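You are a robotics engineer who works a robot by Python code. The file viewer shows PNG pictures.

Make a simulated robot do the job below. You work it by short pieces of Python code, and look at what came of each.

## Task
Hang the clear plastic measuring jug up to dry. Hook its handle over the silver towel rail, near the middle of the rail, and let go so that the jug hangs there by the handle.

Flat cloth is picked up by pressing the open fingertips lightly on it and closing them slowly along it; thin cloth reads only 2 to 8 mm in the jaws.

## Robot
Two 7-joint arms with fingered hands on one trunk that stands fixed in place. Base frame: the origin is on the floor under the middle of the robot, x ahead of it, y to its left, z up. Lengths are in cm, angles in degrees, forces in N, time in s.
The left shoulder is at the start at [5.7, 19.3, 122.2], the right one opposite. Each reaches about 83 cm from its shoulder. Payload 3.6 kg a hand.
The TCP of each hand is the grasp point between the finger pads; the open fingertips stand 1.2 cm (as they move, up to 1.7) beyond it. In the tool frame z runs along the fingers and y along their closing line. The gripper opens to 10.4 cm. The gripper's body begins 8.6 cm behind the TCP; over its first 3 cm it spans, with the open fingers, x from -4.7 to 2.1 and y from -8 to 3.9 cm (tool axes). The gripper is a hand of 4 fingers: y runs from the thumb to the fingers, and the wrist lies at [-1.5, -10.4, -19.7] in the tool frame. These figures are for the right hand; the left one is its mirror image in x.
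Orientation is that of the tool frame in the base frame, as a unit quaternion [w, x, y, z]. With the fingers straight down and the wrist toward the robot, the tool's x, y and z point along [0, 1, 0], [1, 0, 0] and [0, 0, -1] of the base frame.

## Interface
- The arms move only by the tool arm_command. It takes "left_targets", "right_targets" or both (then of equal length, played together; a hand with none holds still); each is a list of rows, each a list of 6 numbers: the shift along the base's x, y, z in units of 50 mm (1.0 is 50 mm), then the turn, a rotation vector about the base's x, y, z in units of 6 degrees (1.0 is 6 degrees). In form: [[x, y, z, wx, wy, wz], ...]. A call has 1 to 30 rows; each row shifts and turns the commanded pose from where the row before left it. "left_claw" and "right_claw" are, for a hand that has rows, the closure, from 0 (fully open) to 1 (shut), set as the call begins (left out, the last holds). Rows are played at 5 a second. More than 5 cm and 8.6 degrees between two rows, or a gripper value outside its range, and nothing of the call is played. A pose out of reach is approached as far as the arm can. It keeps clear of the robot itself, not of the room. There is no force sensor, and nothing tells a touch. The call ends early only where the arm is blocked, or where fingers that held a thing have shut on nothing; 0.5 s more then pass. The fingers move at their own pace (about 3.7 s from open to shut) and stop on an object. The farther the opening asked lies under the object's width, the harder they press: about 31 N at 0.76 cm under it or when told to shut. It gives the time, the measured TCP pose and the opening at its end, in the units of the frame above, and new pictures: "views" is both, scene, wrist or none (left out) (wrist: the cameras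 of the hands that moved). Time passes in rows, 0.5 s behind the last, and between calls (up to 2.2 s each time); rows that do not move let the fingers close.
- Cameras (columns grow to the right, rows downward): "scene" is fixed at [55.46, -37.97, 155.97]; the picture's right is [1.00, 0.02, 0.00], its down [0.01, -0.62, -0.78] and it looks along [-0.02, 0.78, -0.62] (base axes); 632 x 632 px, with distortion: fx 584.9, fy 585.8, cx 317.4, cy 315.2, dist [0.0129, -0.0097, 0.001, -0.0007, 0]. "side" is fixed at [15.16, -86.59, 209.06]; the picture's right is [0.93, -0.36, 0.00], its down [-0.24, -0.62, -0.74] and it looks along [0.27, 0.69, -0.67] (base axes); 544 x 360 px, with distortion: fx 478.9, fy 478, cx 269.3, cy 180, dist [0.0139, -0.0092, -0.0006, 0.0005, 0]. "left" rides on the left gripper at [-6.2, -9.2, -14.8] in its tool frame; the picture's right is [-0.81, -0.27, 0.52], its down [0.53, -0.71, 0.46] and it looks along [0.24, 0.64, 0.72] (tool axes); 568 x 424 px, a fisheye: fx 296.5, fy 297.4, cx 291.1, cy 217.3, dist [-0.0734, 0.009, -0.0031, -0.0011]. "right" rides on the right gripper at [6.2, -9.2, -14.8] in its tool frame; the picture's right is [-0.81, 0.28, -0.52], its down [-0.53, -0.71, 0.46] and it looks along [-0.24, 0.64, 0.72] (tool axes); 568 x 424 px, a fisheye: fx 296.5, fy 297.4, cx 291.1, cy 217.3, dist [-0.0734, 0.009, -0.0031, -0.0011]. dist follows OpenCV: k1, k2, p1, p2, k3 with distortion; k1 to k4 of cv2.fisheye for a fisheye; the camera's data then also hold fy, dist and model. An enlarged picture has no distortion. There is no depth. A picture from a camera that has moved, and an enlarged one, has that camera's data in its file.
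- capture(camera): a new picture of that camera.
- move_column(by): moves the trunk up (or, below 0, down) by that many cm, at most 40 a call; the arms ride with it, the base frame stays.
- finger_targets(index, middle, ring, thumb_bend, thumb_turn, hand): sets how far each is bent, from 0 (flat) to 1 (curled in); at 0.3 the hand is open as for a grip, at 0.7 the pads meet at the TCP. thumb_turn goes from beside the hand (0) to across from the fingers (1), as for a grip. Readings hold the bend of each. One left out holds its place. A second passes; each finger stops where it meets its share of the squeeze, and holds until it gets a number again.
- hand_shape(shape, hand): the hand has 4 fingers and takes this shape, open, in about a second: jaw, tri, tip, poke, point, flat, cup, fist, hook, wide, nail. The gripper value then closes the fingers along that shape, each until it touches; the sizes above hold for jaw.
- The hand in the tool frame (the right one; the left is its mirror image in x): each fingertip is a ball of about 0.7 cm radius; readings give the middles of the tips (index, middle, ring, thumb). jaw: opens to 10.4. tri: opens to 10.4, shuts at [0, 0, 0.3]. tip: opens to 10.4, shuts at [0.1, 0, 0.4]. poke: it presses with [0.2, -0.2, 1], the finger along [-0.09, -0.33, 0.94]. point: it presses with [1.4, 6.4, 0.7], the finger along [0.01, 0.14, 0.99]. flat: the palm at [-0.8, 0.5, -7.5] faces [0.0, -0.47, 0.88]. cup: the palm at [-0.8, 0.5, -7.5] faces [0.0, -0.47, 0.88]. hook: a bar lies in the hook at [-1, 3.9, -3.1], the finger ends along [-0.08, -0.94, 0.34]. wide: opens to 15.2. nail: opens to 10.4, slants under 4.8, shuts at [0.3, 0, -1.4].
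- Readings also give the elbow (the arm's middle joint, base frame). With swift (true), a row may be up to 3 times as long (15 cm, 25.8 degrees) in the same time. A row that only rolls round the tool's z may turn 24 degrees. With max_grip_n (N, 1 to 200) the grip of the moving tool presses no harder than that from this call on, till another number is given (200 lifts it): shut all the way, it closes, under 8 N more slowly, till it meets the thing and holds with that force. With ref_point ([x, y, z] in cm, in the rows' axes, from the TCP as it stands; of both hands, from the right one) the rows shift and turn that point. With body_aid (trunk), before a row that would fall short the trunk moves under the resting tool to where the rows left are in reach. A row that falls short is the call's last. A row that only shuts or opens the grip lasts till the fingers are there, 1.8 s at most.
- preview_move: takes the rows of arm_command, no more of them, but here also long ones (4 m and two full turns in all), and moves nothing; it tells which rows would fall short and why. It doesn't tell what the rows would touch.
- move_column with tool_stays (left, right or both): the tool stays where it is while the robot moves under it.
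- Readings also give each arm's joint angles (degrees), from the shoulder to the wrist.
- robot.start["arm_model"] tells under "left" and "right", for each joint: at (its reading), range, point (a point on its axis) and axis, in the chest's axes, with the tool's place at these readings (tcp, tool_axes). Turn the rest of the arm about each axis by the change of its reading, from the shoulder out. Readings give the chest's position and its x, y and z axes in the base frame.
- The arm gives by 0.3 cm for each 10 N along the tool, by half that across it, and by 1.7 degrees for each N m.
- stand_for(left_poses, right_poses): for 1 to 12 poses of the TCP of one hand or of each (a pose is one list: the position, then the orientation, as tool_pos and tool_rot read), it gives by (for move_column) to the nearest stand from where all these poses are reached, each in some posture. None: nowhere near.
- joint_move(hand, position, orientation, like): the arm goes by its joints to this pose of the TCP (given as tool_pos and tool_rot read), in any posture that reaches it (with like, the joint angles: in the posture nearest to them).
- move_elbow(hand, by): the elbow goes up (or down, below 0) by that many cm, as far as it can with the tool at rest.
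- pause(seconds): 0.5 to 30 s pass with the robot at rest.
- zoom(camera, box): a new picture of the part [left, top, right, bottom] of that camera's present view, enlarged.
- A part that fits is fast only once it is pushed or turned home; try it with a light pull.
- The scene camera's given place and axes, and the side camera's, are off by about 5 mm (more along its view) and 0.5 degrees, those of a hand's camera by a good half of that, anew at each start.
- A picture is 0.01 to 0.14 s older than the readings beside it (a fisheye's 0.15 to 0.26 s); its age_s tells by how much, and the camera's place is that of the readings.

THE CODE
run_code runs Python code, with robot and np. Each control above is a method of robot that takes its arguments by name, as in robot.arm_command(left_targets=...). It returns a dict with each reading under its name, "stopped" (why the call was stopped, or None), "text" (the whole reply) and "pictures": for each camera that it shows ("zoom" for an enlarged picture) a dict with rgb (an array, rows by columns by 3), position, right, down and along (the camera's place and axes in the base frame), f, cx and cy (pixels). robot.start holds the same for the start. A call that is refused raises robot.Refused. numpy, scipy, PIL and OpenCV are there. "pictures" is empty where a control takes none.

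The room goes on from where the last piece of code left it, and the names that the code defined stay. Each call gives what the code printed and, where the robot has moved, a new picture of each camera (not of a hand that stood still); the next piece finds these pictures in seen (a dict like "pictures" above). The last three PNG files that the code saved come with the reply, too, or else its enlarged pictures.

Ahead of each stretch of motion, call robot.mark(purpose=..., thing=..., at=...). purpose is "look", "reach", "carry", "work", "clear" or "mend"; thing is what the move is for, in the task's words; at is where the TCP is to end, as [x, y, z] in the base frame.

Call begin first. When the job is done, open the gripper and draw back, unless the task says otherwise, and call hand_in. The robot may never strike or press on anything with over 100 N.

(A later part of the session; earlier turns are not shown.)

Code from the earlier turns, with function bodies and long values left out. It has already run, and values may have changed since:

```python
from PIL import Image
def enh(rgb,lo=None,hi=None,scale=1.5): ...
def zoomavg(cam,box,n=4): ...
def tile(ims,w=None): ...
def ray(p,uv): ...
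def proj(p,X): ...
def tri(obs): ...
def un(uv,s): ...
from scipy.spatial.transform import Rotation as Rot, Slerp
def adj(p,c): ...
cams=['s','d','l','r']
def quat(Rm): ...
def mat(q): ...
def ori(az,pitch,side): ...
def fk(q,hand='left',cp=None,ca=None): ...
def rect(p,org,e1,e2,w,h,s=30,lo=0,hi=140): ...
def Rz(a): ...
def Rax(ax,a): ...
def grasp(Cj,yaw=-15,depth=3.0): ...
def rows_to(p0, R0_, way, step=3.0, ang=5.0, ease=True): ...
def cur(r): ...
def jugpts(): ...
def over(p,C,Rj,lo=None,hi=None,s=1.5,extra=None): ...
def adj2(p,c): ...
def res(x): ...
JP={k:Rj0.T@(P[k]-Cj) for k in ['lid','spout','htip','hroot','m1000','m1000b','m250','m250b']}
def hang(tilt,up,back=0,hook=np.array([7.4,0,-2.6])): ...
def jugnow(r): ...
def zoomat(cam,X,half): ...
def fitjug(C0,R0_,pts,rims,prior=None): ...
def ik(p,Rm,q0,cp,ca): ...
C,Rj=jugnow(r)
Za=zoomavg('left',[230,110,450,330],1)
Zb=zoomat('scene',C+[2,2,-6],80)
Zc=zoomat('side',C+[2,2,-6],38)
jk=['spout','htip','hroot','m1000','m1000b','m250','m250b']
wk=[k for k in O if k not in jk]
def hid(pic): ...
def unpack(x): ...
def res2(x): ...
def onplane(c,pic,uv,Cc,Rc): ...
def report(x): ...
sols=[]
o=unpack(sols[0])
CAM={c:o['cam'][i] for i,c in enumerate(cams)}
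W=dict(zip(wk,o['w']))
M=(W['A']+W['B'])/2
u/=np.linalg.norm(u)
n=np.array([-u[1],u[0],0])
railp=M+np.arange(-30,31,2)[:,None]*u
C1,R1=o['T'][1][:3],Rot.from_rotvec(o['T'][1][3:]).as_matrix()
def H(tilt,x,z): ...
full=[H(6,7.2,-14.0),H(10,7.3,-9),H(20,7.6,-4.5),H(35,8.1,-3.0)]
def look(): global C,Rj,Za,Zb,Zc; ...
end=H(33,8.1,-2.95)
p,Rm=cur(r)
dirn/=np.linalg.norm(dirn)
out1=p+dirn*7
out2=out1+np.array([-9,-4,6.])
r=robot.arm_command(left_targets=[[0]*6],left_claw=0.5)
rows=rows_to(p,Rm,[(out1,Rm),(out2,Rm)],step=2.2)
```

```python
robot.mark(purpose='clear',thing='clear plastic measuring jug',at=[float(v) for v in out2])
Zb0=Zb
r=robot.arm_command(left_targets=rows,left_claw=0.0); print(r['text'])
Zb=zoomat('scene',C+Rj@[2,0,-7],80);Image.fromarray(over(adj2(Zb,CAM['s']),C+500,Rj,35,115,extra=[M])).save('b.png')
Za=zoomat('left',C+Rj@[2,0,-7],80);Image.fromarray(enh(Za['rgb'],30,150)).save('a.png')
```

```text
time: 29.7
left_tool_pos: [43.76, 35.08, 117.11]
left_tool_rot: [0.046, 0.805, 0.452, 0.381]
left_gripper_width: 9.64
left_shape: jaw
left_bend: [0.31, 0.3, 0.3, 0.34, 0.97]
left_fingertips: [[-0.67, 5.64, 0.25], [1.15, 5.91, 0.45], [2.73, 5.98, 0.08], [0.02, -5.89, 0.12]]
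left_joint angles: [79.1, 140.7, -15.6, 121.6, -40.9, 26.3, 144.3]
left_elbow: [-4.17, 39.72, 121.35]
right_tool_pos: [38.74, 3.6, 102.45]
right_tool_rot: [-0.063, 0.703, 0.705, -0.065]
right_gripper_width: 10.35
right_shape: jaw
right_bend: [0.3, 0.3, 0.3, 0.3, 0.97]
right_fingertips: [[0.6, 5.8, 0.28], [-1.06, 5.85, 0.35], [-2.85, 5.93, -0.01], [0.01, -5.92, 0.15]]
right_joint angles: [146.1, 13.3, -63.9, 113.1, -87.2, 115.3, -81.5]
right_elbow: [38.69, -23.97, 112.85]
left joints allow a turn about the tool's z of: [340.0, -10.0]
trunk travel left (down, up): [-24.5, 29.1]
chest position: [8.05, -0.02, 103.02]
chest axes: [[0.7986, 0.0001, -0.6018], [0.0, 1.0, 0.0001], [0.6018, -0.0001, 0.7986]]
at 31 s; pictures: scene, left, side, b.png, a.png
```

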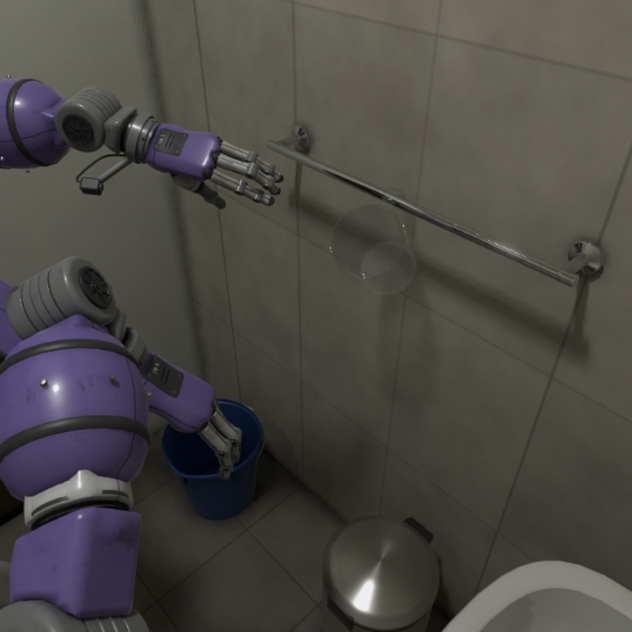

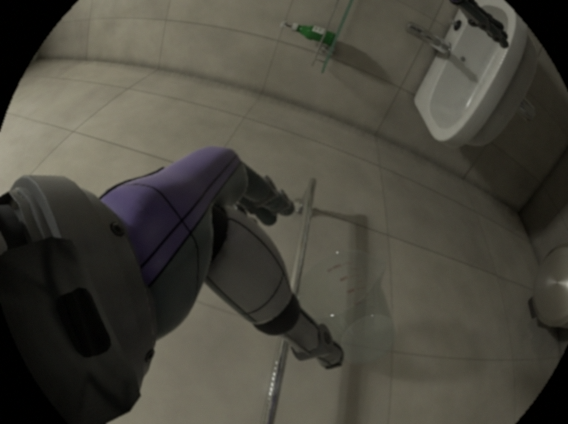

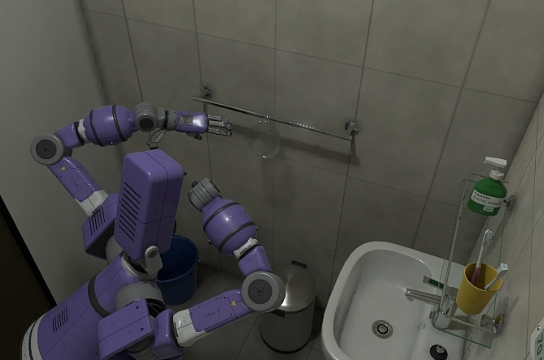

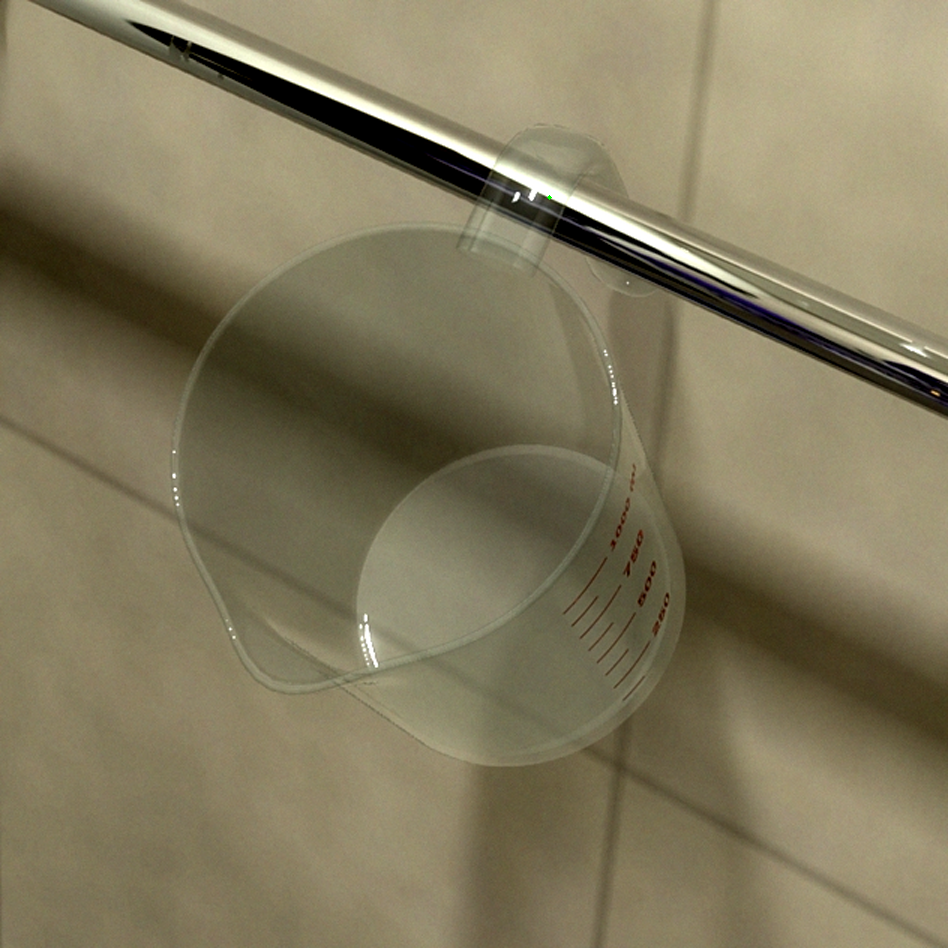

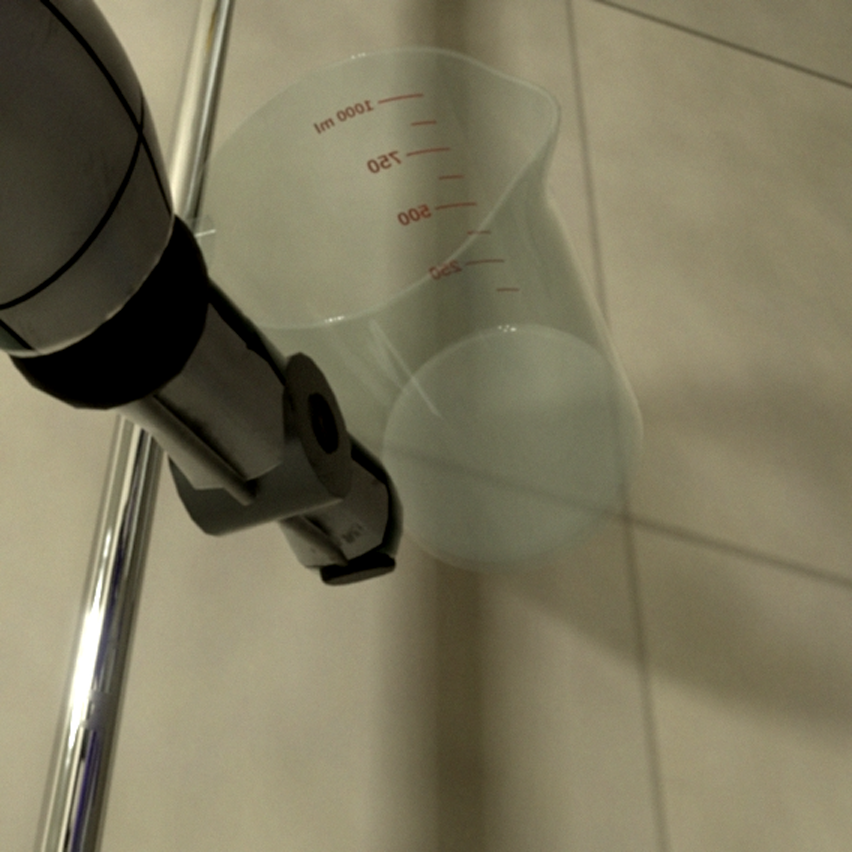

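Request:
hand_in()

```text
Handed in.
```

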